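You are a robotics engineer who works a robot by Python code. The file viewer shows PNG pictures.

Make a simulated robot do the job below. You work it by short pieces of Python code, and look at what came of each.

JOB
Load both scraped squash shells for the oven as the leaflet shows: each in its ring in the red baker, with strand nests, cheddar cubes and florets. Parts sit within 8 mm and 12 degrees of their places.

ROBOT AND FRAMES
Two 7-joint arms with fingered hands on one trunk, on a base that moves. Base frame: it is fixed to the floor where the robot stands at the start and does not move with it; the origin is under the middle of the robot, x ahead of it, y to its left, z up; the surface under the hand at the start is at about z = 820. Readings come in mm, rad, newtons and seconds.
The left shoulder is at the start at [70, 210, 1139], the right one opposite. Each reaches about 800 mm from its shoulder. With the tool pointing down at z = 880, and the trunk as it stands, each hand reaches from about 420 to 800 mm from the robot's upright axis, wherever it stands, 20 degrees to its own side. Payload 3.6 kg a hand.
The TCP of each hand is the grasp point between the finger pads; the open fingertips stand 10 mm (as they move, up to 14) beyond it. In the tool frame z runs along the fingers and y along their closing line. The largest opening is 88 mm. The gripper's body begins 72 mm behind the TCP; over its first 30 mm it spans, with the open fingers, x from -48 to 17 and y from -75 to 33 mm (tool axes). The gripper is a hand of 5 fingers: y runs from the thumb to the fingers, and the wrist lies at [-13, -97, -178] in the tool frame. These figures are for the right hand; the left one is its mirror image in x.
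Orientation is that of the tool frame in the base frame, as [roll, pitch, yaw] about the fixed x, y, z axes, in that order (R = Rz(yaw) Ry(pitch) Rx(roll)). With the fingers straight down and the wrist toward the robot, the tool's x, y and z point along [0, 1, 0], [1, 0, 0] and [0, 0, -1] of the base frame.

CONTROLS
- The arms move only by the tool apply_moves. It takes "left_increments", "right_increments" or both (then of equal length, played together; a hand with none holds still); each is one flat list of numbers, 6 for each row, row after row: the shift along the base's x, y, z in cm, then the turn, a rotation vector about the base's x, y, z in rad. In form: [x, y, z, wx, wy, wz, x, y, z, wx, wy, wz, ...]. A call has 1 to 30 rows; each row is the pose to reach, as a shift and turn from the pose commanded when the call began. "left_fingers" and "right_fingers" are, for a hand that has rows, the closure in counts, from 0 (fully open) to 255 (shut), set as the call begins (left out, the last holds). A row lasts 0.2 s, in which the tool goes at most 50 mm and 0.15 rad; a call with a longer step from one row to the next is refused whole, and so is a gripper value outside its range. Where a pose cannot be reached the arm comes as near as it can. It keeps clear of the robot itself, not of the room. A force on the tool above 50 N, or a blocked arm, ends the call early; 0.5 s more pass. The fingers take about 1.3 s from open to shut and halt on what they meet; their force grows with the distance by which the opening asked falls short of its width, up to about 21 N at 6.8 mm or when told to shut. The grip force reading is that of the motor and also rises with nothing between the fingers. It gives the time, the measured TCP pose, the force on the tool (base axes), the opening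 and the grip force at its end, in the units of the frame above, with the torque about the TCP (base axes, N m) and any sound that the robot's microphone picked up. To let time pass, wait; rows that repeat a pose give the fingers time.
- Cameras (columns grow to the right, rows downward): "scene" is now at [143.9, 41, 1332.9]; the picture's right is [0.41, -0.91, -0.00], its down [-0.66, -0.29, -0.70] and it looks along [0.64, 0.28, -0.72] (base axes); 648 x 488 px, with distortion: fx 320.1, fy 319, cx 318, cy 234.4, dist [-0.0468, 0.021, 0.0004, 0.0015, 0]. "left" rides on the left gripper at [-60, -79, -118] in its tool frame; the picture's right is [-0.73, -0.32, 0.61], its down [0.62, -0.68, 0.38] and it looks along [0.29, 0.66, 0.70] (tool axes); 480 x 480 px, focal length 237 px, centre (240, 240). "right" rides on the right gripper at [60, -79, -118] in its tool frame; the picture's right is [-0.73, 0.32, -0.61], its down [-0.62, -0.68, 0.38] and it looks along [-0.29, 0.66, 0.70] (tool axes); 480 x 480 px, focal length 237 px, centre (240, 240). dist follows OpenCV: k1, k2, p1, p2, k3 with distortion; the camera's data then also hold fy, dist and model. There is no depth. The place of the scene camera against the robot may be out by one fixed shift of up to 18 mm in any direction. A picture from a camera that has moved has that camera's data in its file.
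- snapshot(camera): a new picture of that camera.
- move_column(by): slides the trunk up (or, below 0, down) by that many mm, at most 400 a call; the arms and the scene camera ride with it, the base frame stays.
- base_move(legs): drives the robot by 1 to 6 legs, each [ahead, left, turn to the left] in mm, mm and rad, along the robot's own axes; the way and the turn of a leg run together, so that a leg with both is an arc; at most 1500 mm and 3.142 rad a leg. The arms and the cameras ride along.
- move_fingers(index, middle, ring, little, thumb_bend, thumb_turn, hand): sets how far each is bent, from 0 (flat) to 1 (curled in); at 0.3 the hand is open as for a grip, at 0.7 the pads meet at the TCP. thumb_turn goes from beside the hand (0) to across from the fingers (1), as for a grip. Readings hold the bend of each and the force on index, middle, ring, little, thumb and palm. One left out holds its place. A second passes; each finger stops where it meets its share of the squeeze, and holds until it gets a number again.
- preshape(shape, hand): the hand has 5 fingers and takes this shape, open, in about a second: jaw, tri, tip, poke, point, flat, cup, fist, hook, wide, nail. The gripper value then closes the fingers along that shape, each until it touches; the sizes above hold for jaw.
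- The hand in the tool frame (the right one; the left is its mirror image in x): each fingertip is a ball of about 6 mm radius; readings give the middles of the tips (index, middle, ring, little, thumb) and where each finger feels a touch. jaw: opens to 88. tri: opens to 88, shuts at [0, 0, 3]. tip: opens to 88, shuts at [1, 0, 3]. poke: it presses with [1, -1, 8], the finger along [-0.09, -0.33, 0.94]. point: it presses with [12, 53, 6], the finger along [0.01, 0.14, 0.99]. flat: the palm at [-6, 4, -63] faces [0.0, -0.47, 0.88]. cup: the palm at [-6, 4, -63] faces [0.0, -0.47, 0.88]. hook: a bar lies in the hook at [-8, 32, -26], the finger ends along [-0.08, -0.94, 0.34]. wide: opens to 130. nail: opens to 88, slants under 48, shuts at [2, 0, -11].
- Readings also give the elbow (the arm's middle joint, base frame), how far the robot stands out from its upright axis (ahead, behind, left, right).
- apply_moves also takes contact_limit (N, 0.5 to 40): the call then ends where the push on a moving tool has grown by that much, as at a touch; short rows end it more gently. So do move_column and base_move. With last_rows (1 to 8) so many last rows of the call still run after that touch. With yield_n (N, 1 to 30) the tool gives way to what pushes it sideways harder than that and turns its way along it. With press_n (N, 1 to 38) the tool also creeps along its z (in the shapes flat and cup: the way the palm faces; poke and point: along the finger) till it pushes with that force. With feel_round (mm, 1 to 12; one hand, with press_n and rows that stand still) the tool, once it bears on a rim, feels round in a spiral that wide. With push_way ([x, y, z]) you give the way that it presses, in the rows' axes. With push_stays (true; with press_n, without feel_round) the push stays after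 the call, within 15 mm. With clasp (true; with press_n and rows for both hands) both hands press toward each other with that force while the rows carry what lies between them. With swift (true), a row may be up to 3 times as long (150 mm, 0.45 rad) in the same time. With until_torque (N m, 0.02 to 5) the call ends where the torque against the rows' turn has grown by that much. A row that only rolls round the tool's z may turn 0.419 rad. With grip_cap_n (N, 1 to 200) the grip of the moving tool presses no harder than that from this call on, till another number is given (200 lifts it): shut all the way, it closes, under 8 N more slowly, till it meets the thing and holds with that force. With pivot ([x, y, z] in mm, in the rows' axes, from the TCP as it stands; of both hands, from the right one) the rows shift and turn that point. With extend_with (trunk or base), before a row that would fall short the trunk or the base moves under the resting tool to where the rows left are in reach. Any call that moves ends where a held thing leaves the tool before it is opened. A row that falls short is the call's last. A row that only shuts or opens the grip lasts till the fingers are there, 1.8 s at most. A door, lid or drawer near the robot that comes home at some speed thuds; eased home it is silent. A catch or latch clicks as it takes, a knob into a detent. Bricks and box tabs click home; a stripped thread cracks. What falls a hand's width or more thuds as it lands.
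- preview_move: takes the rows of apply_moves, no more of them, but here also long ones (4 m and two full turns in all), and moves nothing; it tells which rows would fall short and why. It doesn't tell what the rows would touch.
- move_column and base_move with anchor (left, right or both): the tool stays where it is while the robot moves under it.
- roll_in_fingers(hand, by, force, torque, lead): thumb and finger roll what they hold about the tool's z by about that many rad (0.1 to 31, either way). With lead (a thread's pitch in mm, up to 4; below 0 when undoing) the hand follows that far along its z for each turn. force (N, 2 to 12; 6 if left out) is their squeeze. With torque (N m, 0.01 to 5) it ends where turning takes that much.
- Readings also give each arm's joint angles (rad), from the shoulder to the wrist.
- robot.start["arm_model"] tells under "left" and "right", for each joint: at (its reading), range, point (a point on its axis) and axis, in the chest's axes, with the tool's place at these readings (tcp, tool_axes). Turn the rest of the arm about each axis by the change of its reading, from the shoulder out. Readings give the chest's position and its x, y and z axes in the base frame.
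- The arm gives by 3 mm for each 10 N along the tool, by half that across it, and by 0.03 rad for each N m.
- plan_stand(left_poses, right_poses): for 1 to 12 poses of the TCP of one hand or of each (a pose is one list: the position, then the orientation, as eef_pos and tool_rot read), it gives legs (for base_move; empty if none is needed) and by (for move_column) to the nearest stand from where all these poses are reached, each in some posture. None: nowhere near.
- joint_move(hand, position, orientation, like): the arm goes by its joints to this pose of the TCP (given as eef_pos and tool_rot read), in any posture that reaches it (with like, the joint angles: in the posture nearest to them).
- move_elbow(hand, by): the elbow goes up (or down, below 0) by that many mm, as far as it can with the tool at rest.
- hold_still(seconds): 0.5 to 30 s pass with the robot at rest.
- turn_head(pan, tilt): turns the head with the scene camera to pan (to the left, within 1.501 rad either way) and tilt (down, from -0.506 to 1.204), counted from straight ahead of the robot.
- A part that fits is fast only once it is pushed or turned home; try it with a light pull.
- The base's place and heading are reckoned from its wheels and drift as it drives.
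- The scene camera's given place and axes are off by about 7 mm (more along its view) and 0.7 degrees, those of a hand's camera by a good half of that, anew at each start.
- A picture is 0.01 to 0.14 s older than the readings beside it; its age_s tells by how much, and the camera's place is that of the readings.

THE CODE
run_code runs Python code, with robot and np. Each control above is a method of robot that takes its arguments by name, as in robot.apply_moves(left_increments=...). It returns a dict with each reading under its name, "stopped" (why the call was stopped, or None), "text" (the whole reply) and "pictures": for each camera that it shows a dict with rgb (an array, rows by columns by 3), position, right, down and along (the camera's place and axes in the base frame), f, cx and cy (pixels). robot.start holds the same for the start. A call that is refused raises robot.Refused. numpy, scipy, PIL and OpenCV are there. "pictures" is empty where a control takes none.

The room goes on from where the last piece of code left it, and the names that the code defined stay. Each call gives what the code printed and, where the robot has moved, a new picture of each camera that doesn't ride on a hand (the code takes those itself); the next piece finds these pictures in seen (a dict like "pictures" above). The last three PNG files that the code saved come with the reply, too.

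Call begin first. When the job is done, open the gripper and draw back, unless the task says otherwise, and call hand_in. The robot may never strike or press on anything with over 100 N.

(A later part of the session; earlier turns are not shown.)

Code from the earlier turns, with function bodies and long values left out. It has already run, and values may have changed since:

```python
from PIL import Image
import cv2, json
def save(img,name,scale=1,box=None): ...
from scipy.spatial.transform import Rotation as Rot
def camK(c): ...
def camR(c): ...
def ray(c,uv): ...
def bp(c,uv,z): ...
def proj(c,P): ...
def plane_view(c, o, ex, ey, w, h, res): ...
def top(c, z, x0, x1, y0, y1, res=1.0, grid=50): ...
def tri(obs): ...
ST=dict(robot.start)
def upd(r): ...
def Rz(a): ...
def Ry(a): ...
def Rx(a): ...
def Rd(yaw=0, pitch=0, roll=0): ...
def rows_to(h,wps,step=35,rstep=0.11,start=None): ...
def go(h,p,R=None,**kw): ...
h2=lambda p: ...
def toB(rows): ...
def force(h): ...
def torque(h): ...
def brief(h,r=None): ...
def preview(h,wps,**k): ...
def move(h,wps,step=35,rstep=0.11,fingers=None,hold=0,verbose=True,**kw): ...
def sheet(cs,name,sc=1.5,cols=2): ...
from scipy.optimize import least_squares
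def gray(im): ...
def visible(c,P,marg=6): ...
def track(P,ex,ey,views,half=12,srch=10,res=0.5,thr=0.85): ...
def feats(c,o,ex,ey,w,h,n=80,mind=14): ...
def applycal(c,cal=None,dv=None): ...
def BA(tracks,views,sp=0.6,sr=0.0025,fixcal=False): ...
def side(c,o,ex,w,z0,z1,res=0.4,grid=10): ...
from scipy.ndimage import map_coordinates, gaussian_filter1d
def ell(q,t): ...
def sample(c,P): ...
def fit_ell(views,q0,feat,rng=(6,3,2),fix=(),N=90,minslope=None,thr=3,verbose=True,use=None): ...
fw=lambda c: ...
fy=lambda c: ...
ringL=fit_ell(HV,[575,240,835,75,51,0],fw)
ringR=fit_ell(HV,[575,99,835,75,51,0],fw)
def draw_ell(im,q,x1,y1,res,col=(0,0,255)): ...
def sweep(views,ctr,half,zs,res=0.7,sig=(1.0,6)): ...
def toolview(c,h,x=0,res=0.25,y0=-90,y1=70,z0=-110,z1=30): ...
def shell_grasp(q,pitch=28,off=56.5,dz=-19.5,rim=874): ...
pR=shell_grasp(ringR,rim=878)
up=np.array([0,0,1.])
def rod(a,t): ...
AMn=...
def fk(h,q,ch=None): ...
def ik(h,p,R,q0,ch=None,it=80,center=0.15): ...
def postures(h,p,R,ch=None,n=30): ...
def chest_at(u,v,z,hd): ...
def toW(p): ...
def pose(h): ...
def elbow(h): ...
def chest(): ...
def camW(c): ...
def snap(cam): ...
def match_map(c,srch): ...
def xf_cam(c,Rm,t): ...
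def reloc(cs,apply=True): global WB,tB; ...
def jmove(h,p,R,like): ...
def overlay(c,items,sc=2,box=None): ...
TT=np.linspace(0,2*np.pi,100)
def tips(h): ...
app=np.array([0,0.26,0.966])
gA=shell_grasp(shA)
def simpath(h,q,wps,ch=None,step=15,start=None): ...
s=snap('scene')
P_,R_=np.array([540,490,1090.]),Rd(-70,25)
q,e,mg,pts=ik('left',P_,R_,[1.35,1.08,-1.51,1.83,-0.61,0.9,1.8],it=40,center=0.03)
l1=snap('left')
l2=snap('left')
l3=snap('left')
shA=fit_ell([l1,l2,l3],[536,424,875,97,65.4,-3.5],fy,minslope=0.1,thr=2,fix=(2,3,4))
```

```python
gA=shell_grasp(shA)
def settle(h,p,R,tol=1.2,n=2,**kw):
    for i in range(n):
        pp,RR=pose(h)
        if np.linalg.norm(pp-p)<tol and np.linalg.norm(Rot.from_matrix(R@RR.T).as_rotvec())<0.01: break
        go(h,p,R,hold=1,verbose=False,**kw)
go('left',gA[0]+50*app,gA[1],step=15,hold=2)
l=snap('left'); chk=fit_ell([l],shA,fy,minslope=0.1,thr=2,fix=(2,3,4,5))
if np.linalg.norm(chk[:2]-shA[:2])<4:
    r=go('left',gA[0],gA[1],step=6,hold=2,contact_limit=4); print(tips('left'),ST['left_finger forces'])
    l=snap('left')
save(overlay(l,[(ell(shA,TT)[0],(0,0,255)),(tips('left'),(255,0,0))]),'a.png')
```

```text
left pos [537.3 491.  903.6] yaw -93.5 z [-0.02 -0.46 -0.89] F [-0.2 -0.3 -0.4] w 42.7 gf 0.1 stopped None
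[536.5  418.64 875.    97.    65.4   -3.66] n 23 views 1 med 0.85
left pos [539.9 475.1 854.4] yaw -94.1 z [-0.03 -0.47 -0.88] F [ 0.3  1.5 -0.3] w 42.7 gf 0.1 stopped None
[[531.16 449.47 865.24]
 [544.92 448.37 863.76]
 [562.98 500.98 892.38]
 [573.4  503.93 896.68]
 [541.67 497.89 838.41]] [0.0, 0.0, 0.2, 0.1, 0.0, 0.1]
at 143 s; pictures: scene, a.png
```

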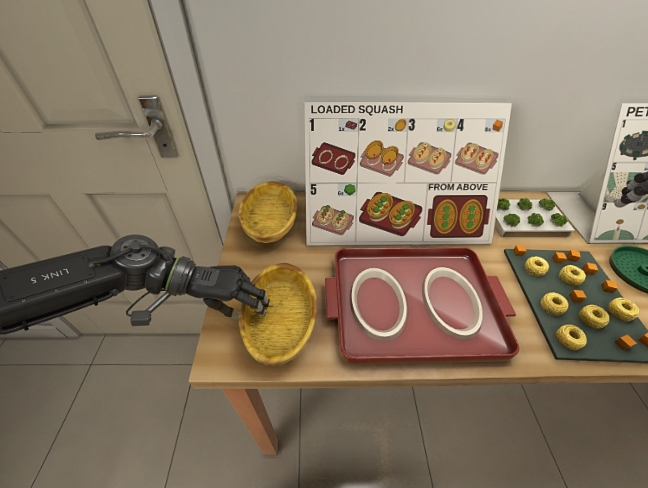

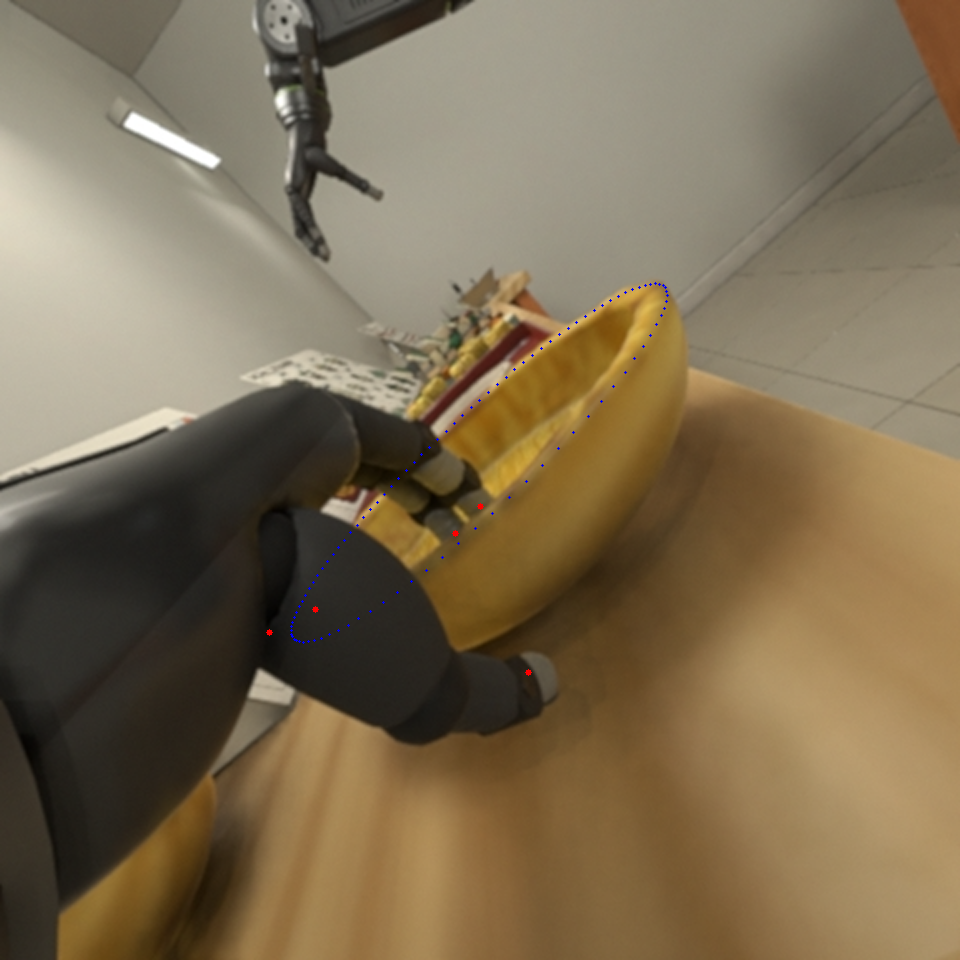

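```python
def fstate(h): print('  w',ST[h+'_gripper_width'],'gf',ST[h+'_grip_force'],'ff',ST[h+'_finger forces'],'F',force(h),'T',torque(h))
r=go('left',None,None,fingers=255,hold=5,grip_cap_n=18); fstate('left'); print(tips('left')); print([x for x in r['text'].split('\n') if 'touch' in x or 'sound' in x])
la=snap('left')
p,R=pose('left'); r=go('left',p+[0,0,20],None,step=4,hold=3); fstate('left'); print(tips('left')); print([x for x in r['text'].split('\n') if 'touch' in x or 'sound' in x or 'mean' in x])
lb=snap('left'); q_=shA.copy(); q_[:3]+=pose('left')[0]-p
sheet([overlay(la,[(ell(shA,TT)[0],(0,0,255))]),overlay(lb,[(ell(q_,TT)[0],(0,0,255))])],'a.png')
```

```text
left pos [540.4 474.5 855.5] yaw -94.2 z [-0.03 -0.48 -0.88] F [-1.2  1.3  4.3] w 2.9 gf 18.2 stopped None
  w 2.9 gf 18.2 ff [10.0, 17.5, 0.1, 0.0, 19.1, 0.1] F [-1.17  1.35  4.3 ] T [-0.02 -0.07  0.  ]
[[532.11 470.47 855.79]
 [550.99 469.55 855.57]
 [563.4  503.25 898.36]
 [572.26 505.67 903.37]
 [542.46 483.07 846.58]]
['left_touch: [[-8.8, 0.7, 1.8], [9.2, 2.4, 6.3], -, -, [-0.1, -9.1, 2.8]]']
left pos [539.7 475.  873.1] yaw -94.0 z [-0.03 -0.47 -0.88] F [ 0.4 -0.6 -0.7] w 3.0 gf 17.7 stopped None
  w 3.0 gf 17.7 ff [8.7, 8.7, 0.1, 0.1, 16.6, 0.1] F [ 0.4  -0.59 -0.7 ] T [ 0.01 -0.05  0.04]
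[[532.72 472.61 873.16]
 [546.36 468.29 872.2 ]
 [563.51 503.51 920.85]
 [572.9  504.8  924.05]
 [542.45 484.05 865.89]]
['left_mean force: [0.0, -0.23, -1.91]', 'left_touch: [[-7.0, -0.8, 0.0], [8.4, 3.5, 4.2], -, -, [1.8, -7.5, 0.3]]', 'right_mean force: [0.06, -0.02, -0.03]']
at 147 s; pictures: scene, a.png
```

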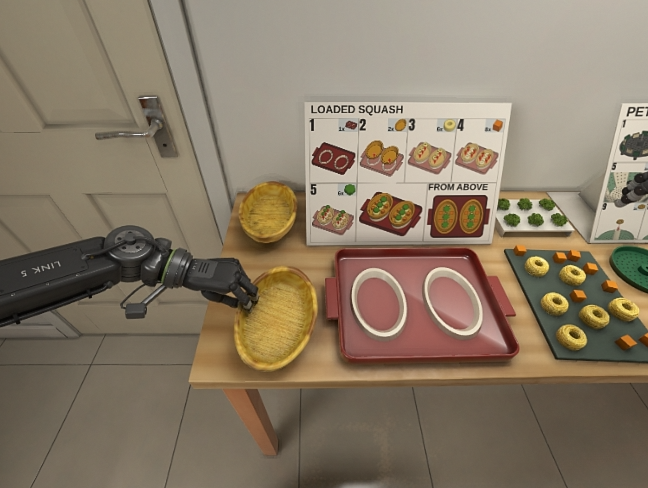

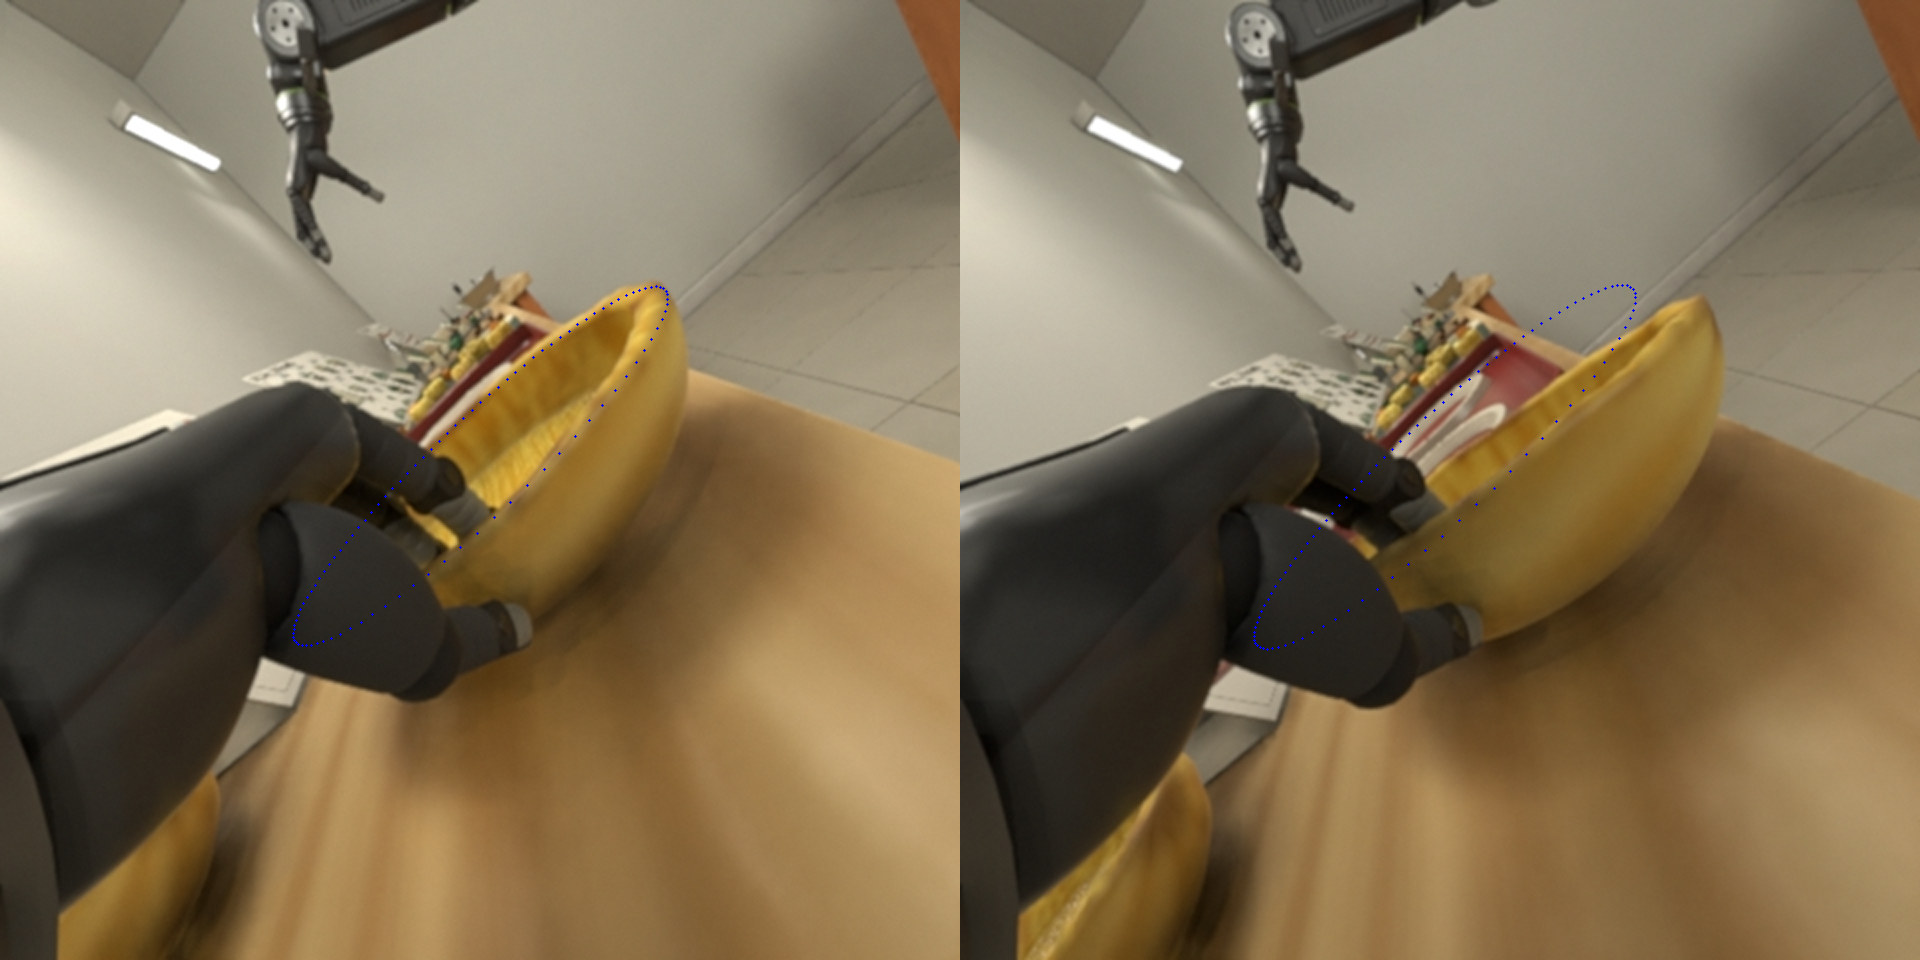

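```python
def lines(r,*keys): print([x for x in r['text'].split('\n') if any(k in x for k in keys)])
p,R=pose('left'); r=go('left',p+[0,0,15],None,step=4,hold=4); fstate('left'); print(tips('left')); lines(r,'touch','sound','left_mean')
lb=snap('left'); s=snap('scene')
sheet([overlay(lb,[]),cv2.resize(overlay(s,[],sc=6,box=(195,235,355,395)),(960,960))],'a.png')
```

```text
left pos [540.1 475.5 888.3] yaw -94.1 z [-0.03 -0.47 -0.88] F [-0.7  1.6 -2.4] w 1.8 gf 17.9 stopped None
  w 1.8 gf 17.9 ff [10.1, 9.2, 0.0, 0.0, 18.4, 0.0] F [-0.72  1.56 -2.4 ] T [ 0.13 -0.07 -0.01]
[[533.   473.06 888.14]
 [547.   468.35 888.02]
 [563.99 503.75 936.12]
 [573.39 505.02 939.31]
 [542.85 484.51 881.11]]
['left_mean force: [-0.16, 0.17, -2.88]', 'left_touch: [[-9.5, 11.2, -20.0], [7.7, 3.8, 5.1], -, -, [1.9, -6.8, 0.8]]']
at 149 s; pictures: scene, a.png
```

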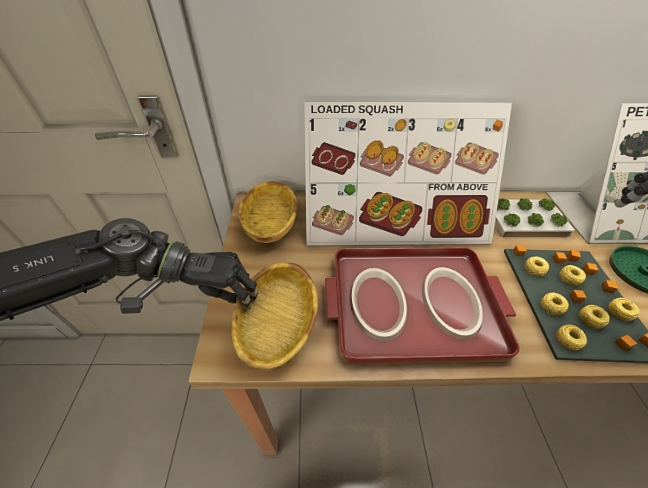

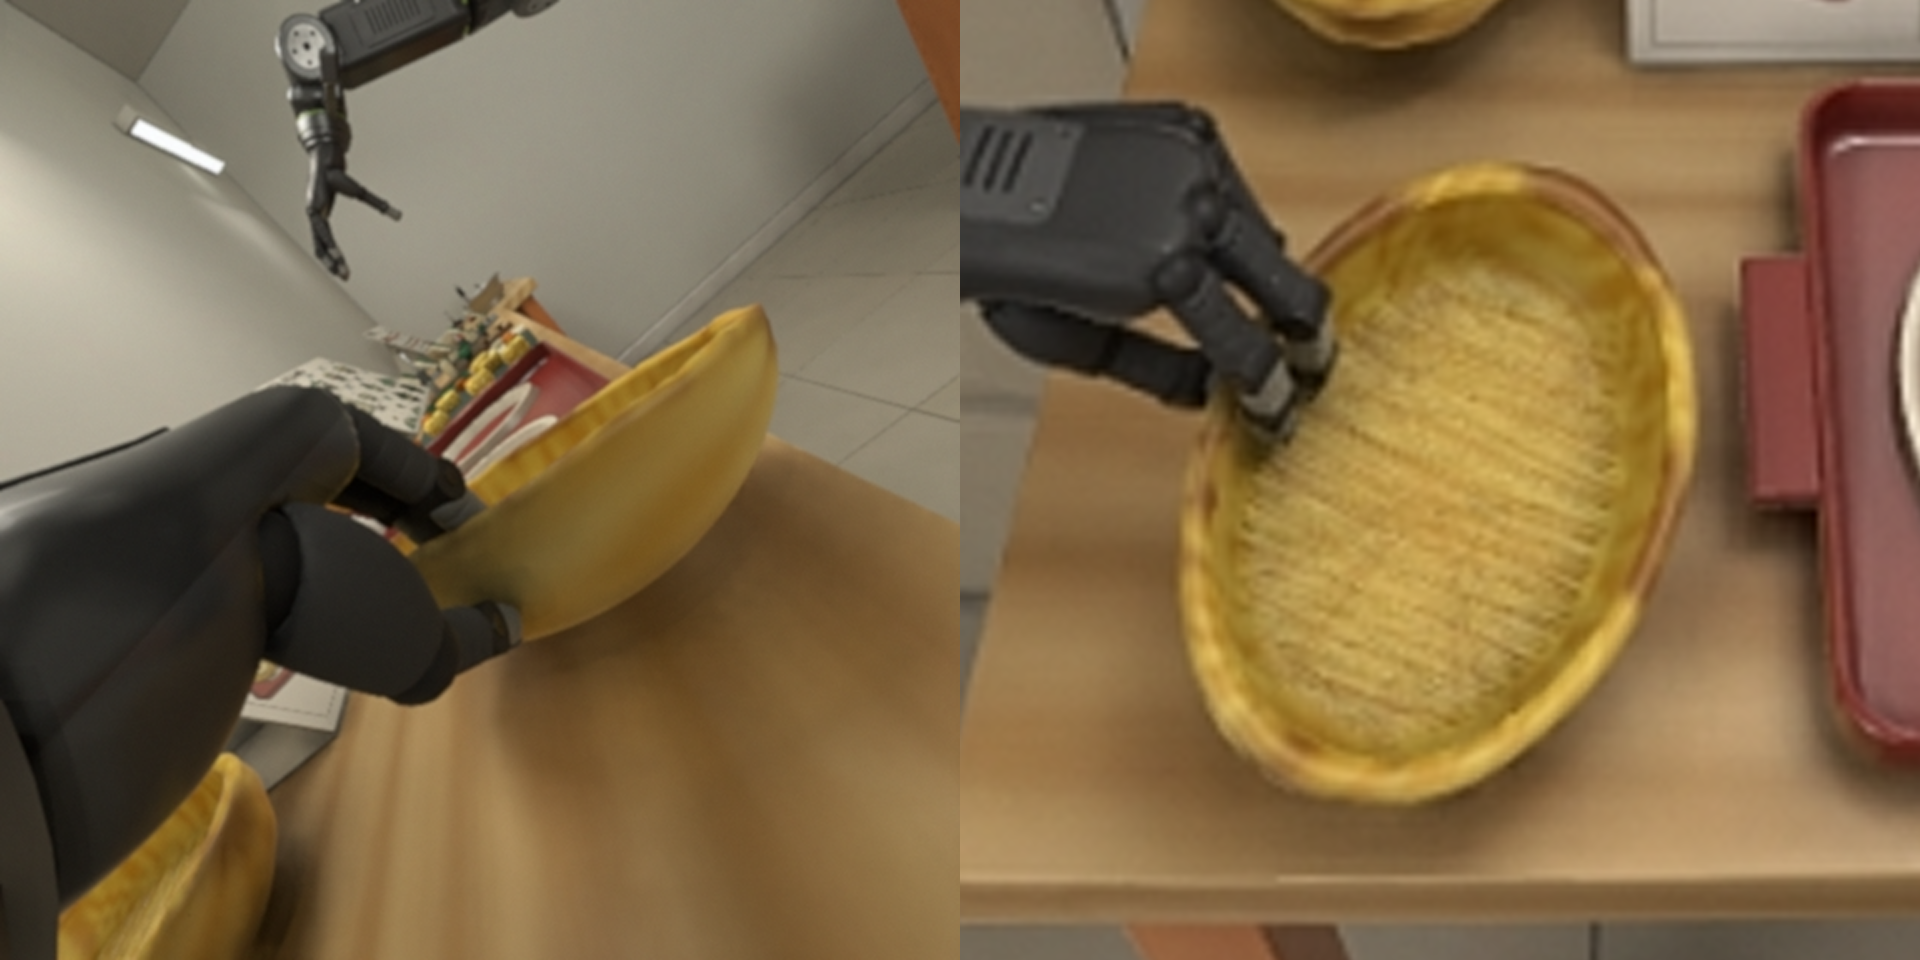

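```python
def fixcam(c,srch=10,sp=4,sr=0.01,verbose=True):
    for sr_ in (srch,4):
        m_=match_map(c,sr_)
        if len(m_)<6: 
            if verbose: print('fixcam: few',len(m_))
            return c
        P=np.array([a for a,b in m_]);uv=np.array([b for a,b in m_])
        def res(x):
            applycal(c,dv=x*[1,1,1,.003,.003,.003]); e=((proj(c,P)-uv)/0.3).ravel()
            return np.r_[np.sign(e)*np.sqrt(2*(np.sqrt(1+e*e)-1)),x[:3]/sp,x[3:]*.003/sr]
        s_=least_squares(res,np.zeros(6),diff_step=None); res(s_.x)
    if verbose: print('fixcam',c['cam'],len(m_),s_.x[:3],np.degrees(s_.x[3:]*.003))
    return c
def rimpts(c3,Rm,a=97,b=65.4,t=TT):
    P=np.c_[a*np.cos(t),b*np.sin(t),0*t]; N=np.c_[b*np.cos(t),a*np.sin(t),0*t]; N/=np.linalg.norm(N,axis=1)[:,None]
    return P@Rm.T+c3,N@Rm.T
def Rrim(x): return Rz(x[5])@Ry(x[4])@Rx(x[3])
def fit_rim(views,x0,feat=fy,rng=(10,5,3),N=90,thr=2,minslope=0.15,a=97,b=65.4):
    # x=[cx,cy,cz,rx,ry,yaw]; edges searched in the image along the projected normal
    x=np.array(x0,float); t=np.linspace(0,2*np.pi,N,endpoint=False)
    for R in rng:
        P,Nn=rimpts(x[:3],Rrim(x),a,b,t); P2,_=rimpts(x[:3],Rrim(x),a,b,t+0.01); obs=[]
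        for c in views:
            u0=proj(c,P);tg=proj(c,P2)-u0; nn=np.c_[tg[:,1],-tg[:,0]]; nn/=np.linalg.norm(nn,axis=1)[:,None]; nn*=np.sign(((proj(c,P+Nn)-u0)*nn).sum(1))[:,None]
            k=c['f']/np.linalg.norm(P-c['position'],axis=1); ss=np.arange(-R-2,R+2.01,0.25)
            uv=u0[:,None]+nn[:,None]*ss[None,:,None]*k[:,None,None]; im=np.asarray(c['rgb']).astype(np.float32)
            f=feat(np.stack([map_coordinates(im[...,i],[uv[...,1].ravel(),uv[...,0].ravel()],order=1,mode='nearest') for i in range(3)],-1)).reshape(N,-1)
            H,W=im.shape[:2]; ok=((uv>2)&(uv<[W-3,H-3])).all((1,2))
            ok&=(f[:,:12].mean(1)>50)
            v=c['position']-P; ok&=(v*Nn).sum(1)/np.abs(v@Rrim(x)[:,2])<minslope
            g=-gaussian_filter1d(f,2,axis=1,order=1)*4; g[:,:8]=-1e9;g[:,-8:]=-1e9; j=g.argmax(1); ok&=(g.max(1)>thr)&(j>8)&(j<len(ss)-9)
            obs.append((c,ok,uv[np.arange(N),j],nn,k))
        def res(x):
            P,_=rimpts(x[:3],Rrim(x),a,b,t); return np.concatenate([(((proj(c,P)-uv)*nn).sum(1)/k)[ok] for c,ok,uv,nn,k in obs])
        s_=least_squares(res,x,loss='cauchy',f_scale=0.7); x=s_.x
    print('rim',x,[int(o[1].sum()) for o in obs],'med %.2f'%np.median(np.abs(s_.fun))); return x
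p,R=pose('left'); r=go('left',p+[0,0,12],None,step=4,hold=4); fstate('left'); lines(r,'touch','sound','left_mean')
go('right',[540,60,1000],Rd(75),hold=1)
lb=snap('left'); s=fixcam(snap('scene')); rr=snap('right')
x=fit_rim([lb,s,rr],[532,418,903,17,0,-11])
sheet([overlay(lb,[(rimpts(x[:3],Rrim(x))[0],(0,0,255))]),cv2.resize(overlay(s,[(rimpts(x[:3],Rrim(x))[0],(0,0,255))],sc=6,box=(195,235,355,395)),(960,960))],'a.png')
save(overlay(rr,[(rimpts(x[:3],Rrim(x))[0],(0,0,255))]),'b.png')
```

```text
left pos [540.5 475.1 900.3] yaw -94.1 z [-0.03 -0.47 -0.88] F [ 0.5  0.3 -3.1] w 2.5 gf 17.9 stopped None
  w 2.5 gf 17.9 ff [11.6, 8.6, 0.0, 0.0, 19.2, 0.0] F [ 0.47  0.32 -3.1 ] T [ 0.12 -0.05 -0.01]
['left_mean force: [0.13, 0.11, -2.91]', 'left_touch: [[-7.2, -1.0, 0.1], [8.1, 3.8, 4.6], -, -, [0.9, -7.7, 1.3]]']
right pos [539.7  61.4 998.6] yaw 75.3 z [-0.    0.01 -1.  ] F [-0.2  0.  -0.1] w 86.7 gf 0.0 stopped None
fixcam scene 80 [ 2.19 -2.16 -0.08] [-0.02 -0.08 -0.11]
rim [522.25 422.22 900.68  14.92  -2.42 -16.74] [24, 26, 12] med 0.41
at 153 s; pictures: scene, a.png, b.png
```

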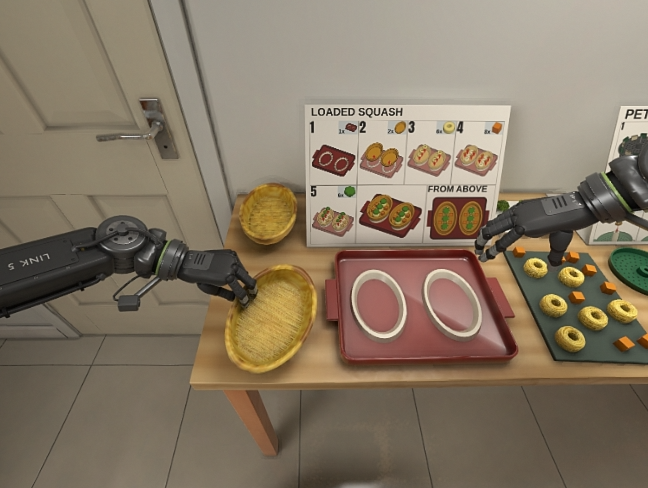

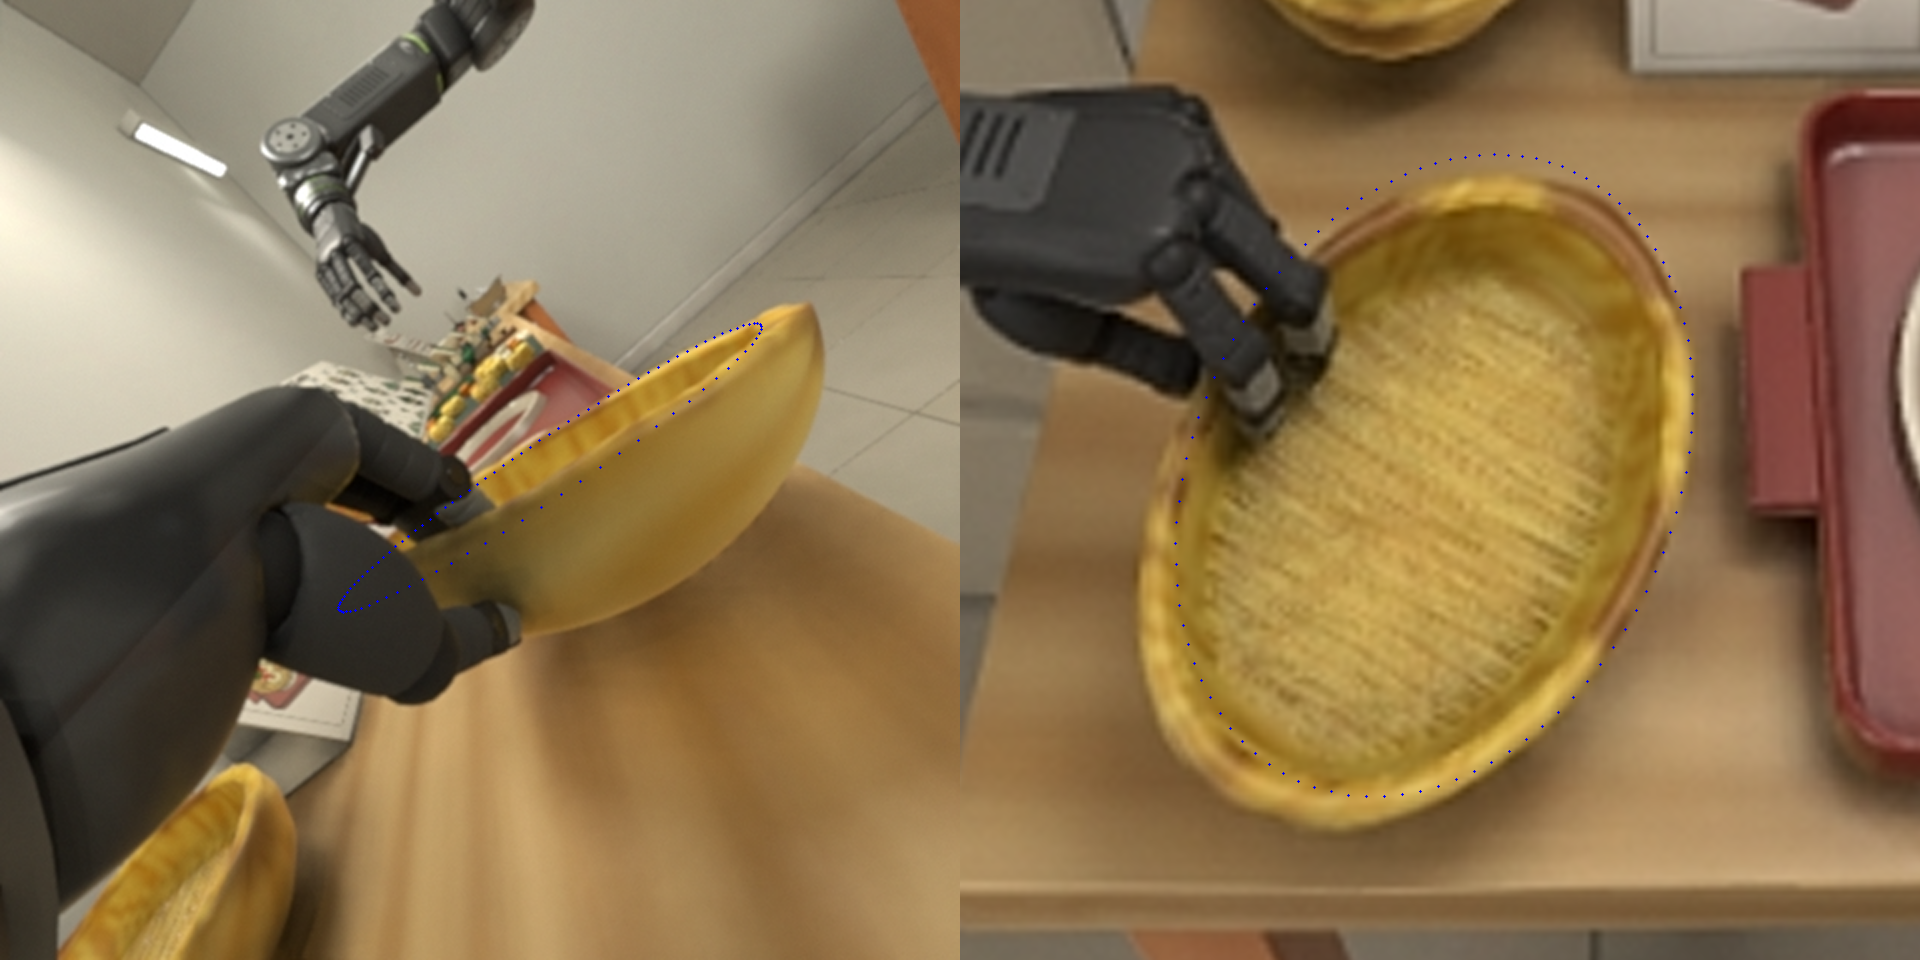

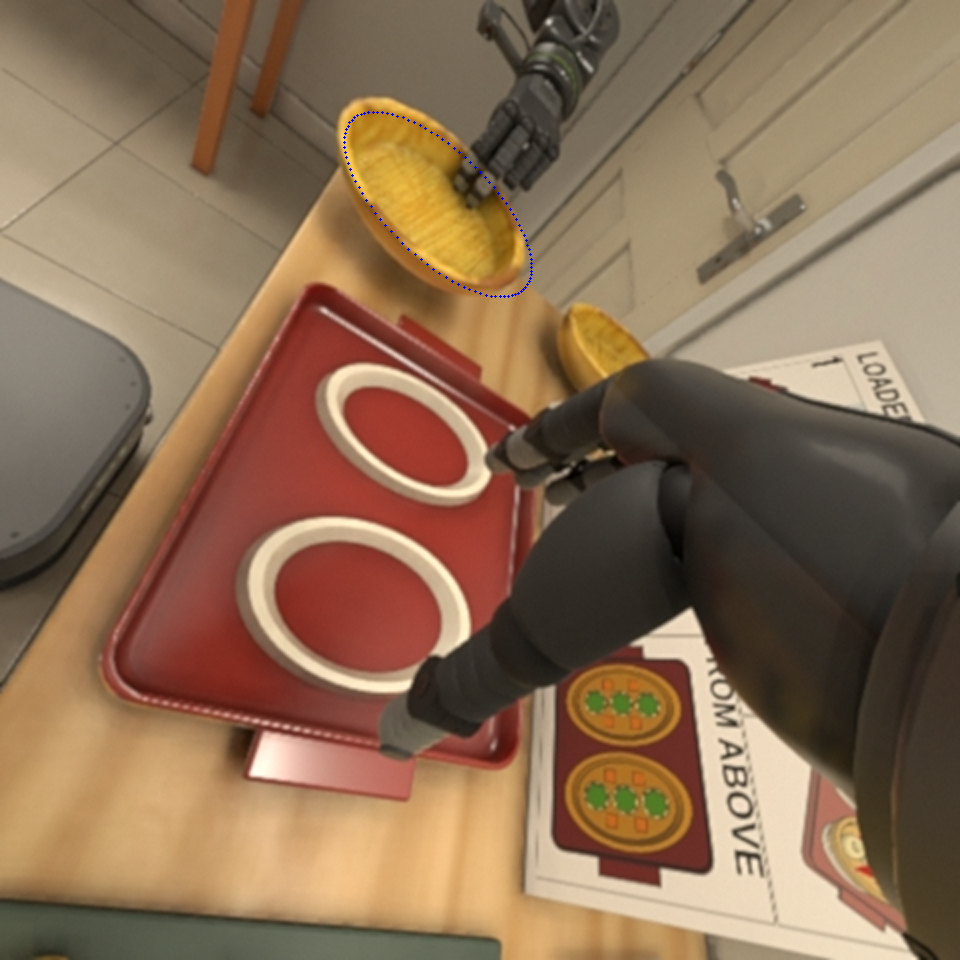

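```python
x1=fit_rim([lb,s,rr],[512,427,902,15,-2,-24],rng=(8,5,3))
r=upd(robot.hold_still(seconds=1.5)); fstate('left'); lines(r,'touch','sound','left_mean'); print(tips('left'))
lb=snap('left'); s=fixcam(snap('scene')); rr=snap('right')
x=fit_rim([lb,s,rr],x1,rng=(8,5,3))
def showrim(x,name='a.png',box=(195,235,355,395)):
    it=[(rimpts(x[:3],Rrim(x))[0],(0,0,255))]
    sheet([cv2.resize(overlay(lb,it),(720,720)),cv2.resize(overlay(s,it,sc=5,box=box),(720,720)),cv2.resize(overlay(rr,it),(720,720))],name,cols=3)
showrim(x)
```

```text
rim [512.   425.44 903.93  17.56  -2.16 -24.9 ] [34, 52, 46] med 0.52
  w 3.1 gf 17.9 ff [11.3, 8.8, 0.1, 0.0, 17.4, 0.1] F [ 0.08 -0.12 -2.6 ] T [ 0.17 -0.    0.  ]
['left_mean force: [0.18, 0.02, -2.77]', 'left_touch: [[-6.5, 12.8, -18.9], [5.3, 0.6, 5.9], -, -, [-1.4, -7.8, 2.2]]']
[[536.   471.46 899.94]
 [547.93 469.92 899.25]
 [564.45 503.71 948.04]
 [573.84 505.01 951.24]
 [538.03 484.78 893.44]]
fixcam scene 80 [ 2.1  -2.18  0.06] [-0.02 -0.08 -0.12]
rim [515.5  422.67 904.91  17.44  -3.37 -16.94] [6, 27, 17] med 0.41
at 155 s; pictures: scene
```

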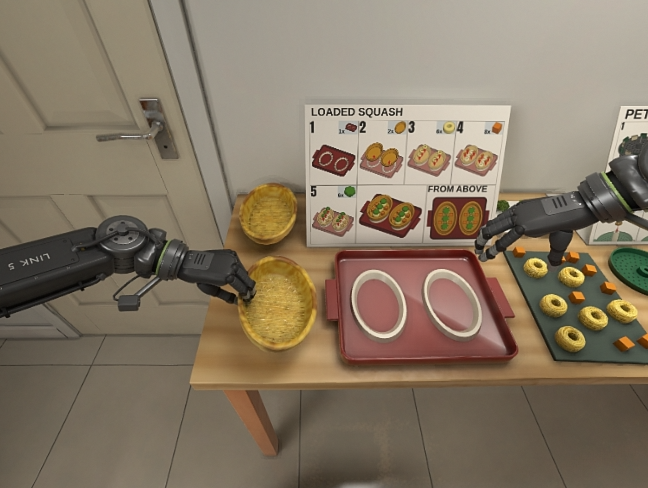

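```python
p,R=pose('left'); r=go('left',[p[0],p[1],858],None,step=5,hold=2,contact_limit=6); fstate('left'); lines(r,'touch','sound','left_mean'); print(tips('left'),ST['left_bend'])
lb=snap('left'); s=fixcam(snap('scene')); rr=snap('right')
save(top(s,874,400,700,300,600,0.4),'d.png')
```

```text
left pos [540.1 474.3 859.6] yaw -94.1 z [-0.03 -0.48 -0.88] F [-0.2 -0.1  1.9] w 3.6 gf 18.3 stopped None
  w 3.6 gf 18.3 ff [8.7, 15.5, 0.0, 0.1, 18.7, 0.1] F [-0.22 -0.06  1.9 ] T [-0.18  0.   -0.03]
['left_mean force: [-0.57, 0.67, 1.56]', 'left_touch: [[-8.1, 1.0, 5.4], [4.9, 1.1, 6.3], -, -, [-1.1, -10.1, 0.9]]']
[[533.69 472.03 859.91]
 [546.46 469.85 860.08]
 [563.97 503.03 907.12]
 [573.37 504.34 910.29]
 [539.17 484.29 851.3 ]] [0.72, 0.71, 1.0, 1.0, 0.65, 1.0]
fixcam scene 80 [ 2.09 -2.11 -0.06] [-0.02 -0.08 -0.12]
at 158 s; pictures: scene, d.png
```

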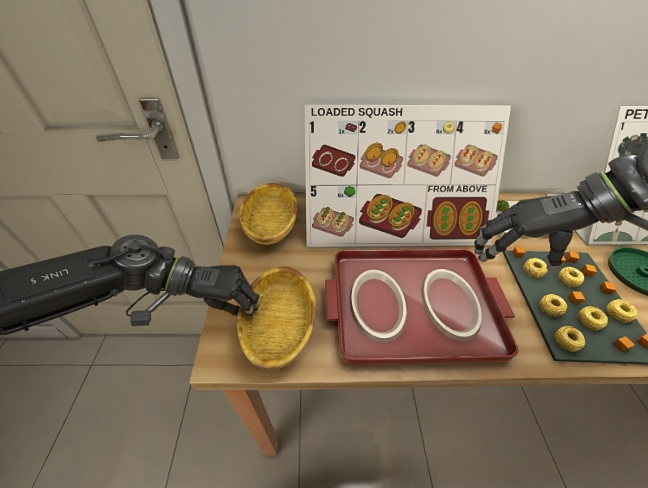

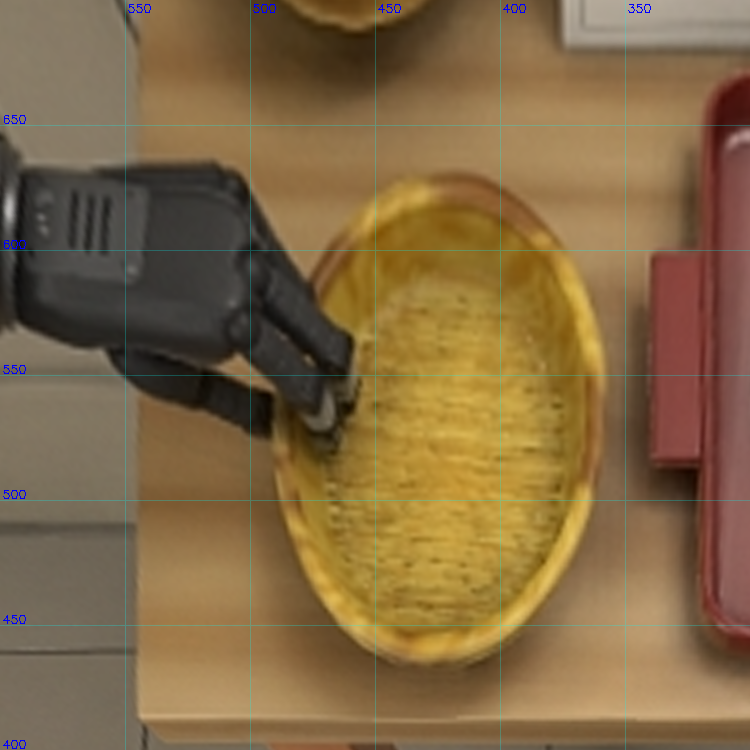

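```python
def shell_now(x0,views=None,show=True,box=(195,235,355,395)):
    global lb,s,rr
    lb=snap('left'); s=fixcam(snap('scene'),verbose=False); rr=snap('right')
    best=None
    x=fit_rim([lb,s,rr],x0,rng=(12,8,5,3))
    if show: showrim(x,'e.png',box)
    return x
r=go('left',None,None,fingers=249,hold=5,grip_cap_n=200); fstate('left'); lines(r,'touch')
p,R=pose('left'); r=go('left',p+[0,0,36],None,step=5,hold=2); fstate('left'); lines(r,'touch','sound','left_mean')
ims=[]
for i in range(4):
    s=snap('scene'); ims.append(top(s,897,400,680,320,580,0.6)); print(ST['left_fingertips'][:2],ST['left_finger forces'])
    if i<3: upd(robot.hold_still(seconds=0.5))
sheet(ims,'a.png',cols=4)
```

```text
left pos [540.  475.2 860.8] yaw -94.2 z [-0.03 -0.48 -0.88] F [-0.5 -0.7  0.7] w 4.3 gf 7.1 stopped None
  w 4.3 gf 7.1 ff [1.4, 8.7, 0.1, 0.1, 9.2, 0.0] F [-0.54 -0.71  0.7 ] T [-0.1  -0.06  0.01]
['left_touch: [[-7.4, 0.2, 1.5], [5.7, 3.5, 8.2], -, -, [-0.2, -9.0, 1.3]]']
left pos [541.3 473.8 894.5] yaw -94.1 z [-0.03 -0.47 -0.88] F [ 0.  -0.5 -1.4] w 4.8 gf 7.8 stopped None
  w 4.8 gf 7.8 ff [4.2, 4.8, 0.0, 0.1, 9.3, 0.0] F [ 0.   -0.51 -1.4 ] T [ 0.14 -0.02  0.04]
['left_mean force: [0.04, -0.2, -3.2]', 'left_touch: [[-9.2, 12.5, -18.1], [8.4, 1.3, 1.0], -, -, [-0.8, -9.2, 2.6]]']
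[[-5.5, 4.6, 2.2], [7.5, 4.1, 3.2]] [4.2, 4.8, 0.0, 0.1, 9.3, 0.0]
[[-6.9, 4.8, 2.5], [7.6, 4.3, 3.3]] [4.8, 4.6, 0.0, 0.1, 9.9, 0.0]
[[-7.2, 4.4, 2.4], [7.6, 4.3, 3.3]] [3.9, 4.1, 0.0, 0.0, 8.0, 0.1]
[[-5.7, 5.0, 1.9], [7.1, 4.4, 3.1]] [3.7, 3.6, 0.0, 0.0, 7.5, 0.1]
at 164 s; pictures: scene, a.png
```

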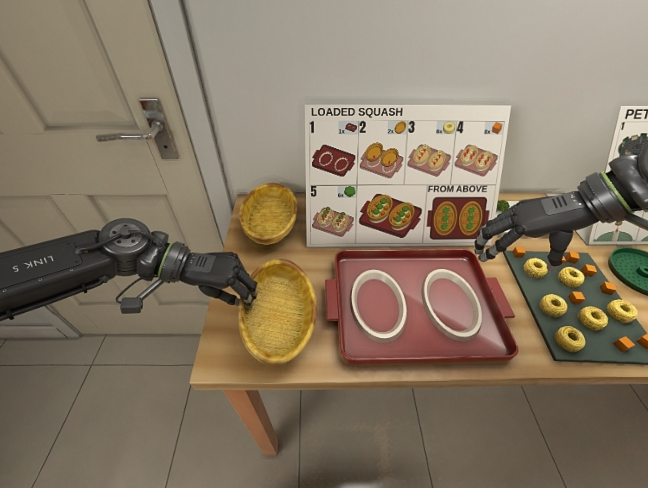

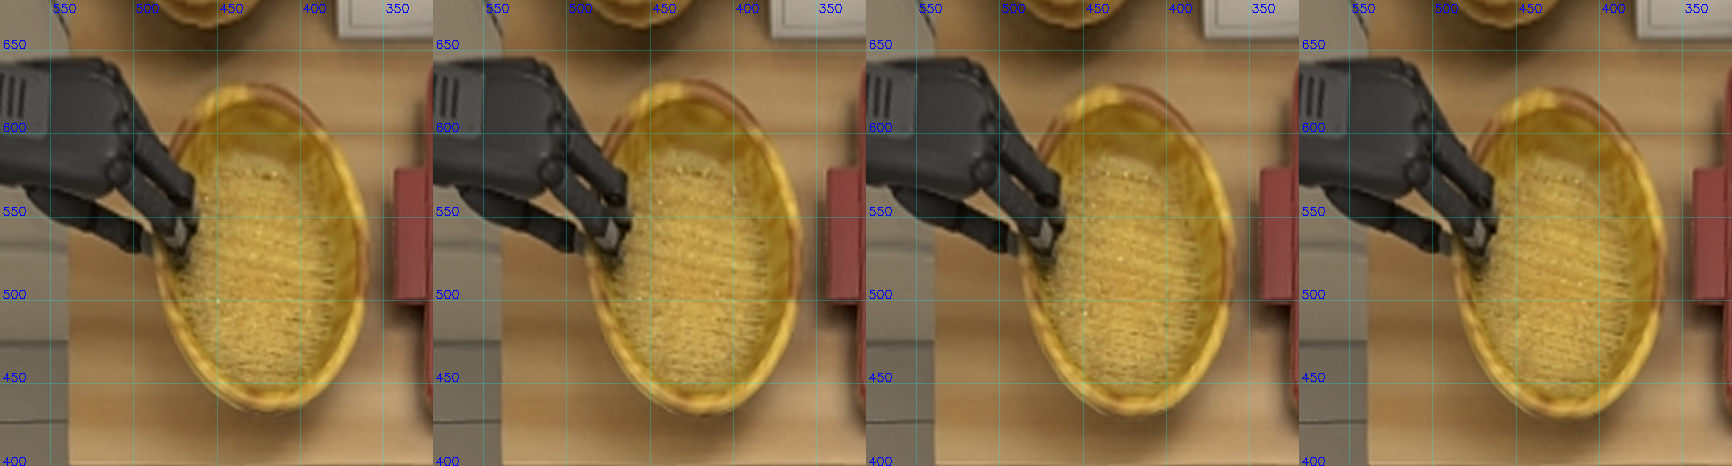

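```python
x=shell_now([530,422,897,19,0,3]); print(pose('left')[0])
im=Image.open('e.png'); im.save('b.png')
```

```text
rim [531.48 419.22 893.95  19.43  -0.86  -4.84] [29, 45, 43] med 0.53
[541.3  473.82 894.5 ]
at 164 s; pictures: none, as the robot has not moved
```

View /workdir/runs/start0/e.png

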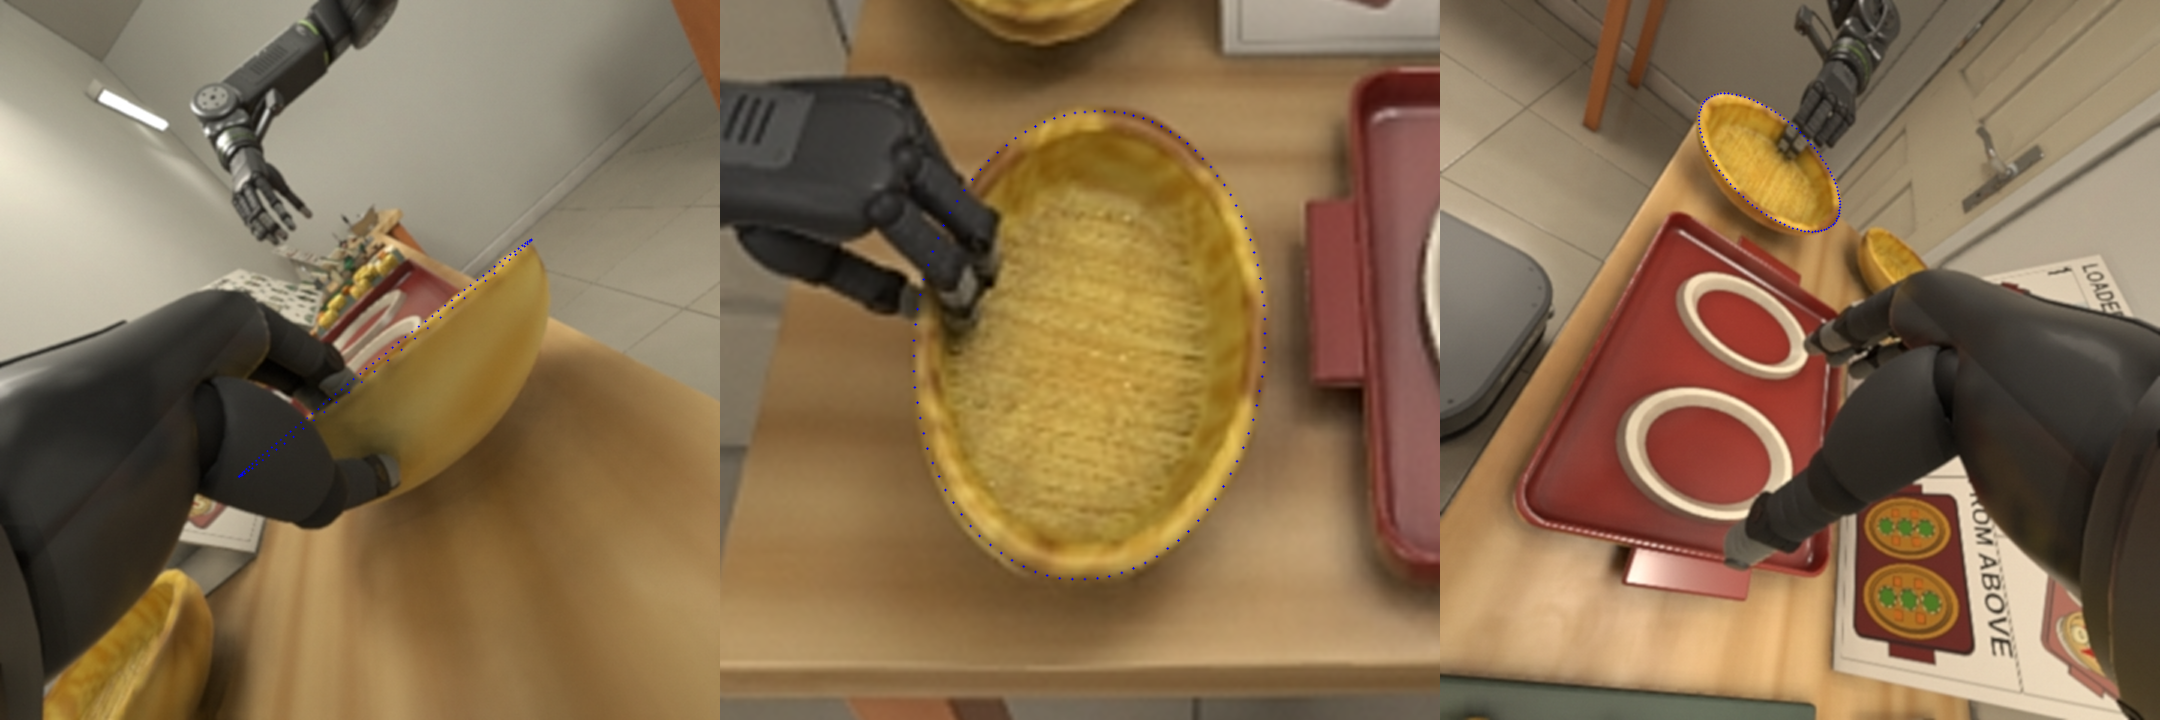

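```python
go('right',[560,-110,1010],Rd(75))
Rp=Rd(-89.4,28); tgt=np.array([581.8,146.8,0])
p,R=pose('left')
preview('left',[(p+[0,0,27],None),(tgt+[0,0,921],Rp),(tgt+[0,0,860],Rp)])
go('left',p+[0,0,27],None,step=6)
r=go('left',tgt+[0,0,921],Rp,step=14,hold=1); fstate('left'); lines(r,'touch','sound'); print(ST['left_joint angles'])
def showrim(x,name='a.png',box=None):
    it=[(rimpts(x[:3],Rrim(x))[0],(0,0,255)),(ell(ringL,TT)[0],(0,255,0)),(ell(ringR,TT)[0],(0,255,0))]
    u=proj(s,x[:3])[0].astype(int); box=(max(u[0]-80,0),u[1]-80,max(u[0]-80,0)+160,u[1]+80)
    sheet([cv2.resize(overlay(lb,it),(640,640)),overlay(s,it,sc=4,box=box),cv2.resize(overlay(rr,it),(640,640))],name,cols=3)
x=shell_now([576,92,920,19.4,0,0])
```

```text
right pos [ 559.2 -110.8 1009.4] yaw 74.6 z [ 0.01 -0.01 -1.  ] F [ 0.7  0.4 -0.2] w 86.7 gf 0.1 stopped None
every row is in reach
left pos [539.5 475.2 921.5] yaw -94.1 z [-0.03 -0.47 -0.88] F [ 0.1  0.3 -2.6] w 3.5 gf 3.8 stopped None
left pos [582.2 147.7 921.1] yaw -89.1 z [ 0.   -0.47 -0.88] F [-0.1 -0.2 -4. ] w 3.6 gf 3.9 stopped None
  w 3.6 gf 3.9 ff [3.6, 2.8, 0.0, 0.1, 6.5, 0.0] F [-0.14 -0.18 -4.  ] T [ 0.15 -0.01 -0.03]
['left_touch: [[-8.0, 11.8, -15.7], [8.5, 1.8, 1.1], -, -, [-0.3, -11.1, 5.4]]']
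[1.407, 0.086, -1.754, 1.307, -0.766, 0.34, 2.131]
rim [577.2   89.63 914.87  23.35  -3.33  -1.12] [5, 46, 45] med 0.54
at 174 s; pictures: scene, e.png
```

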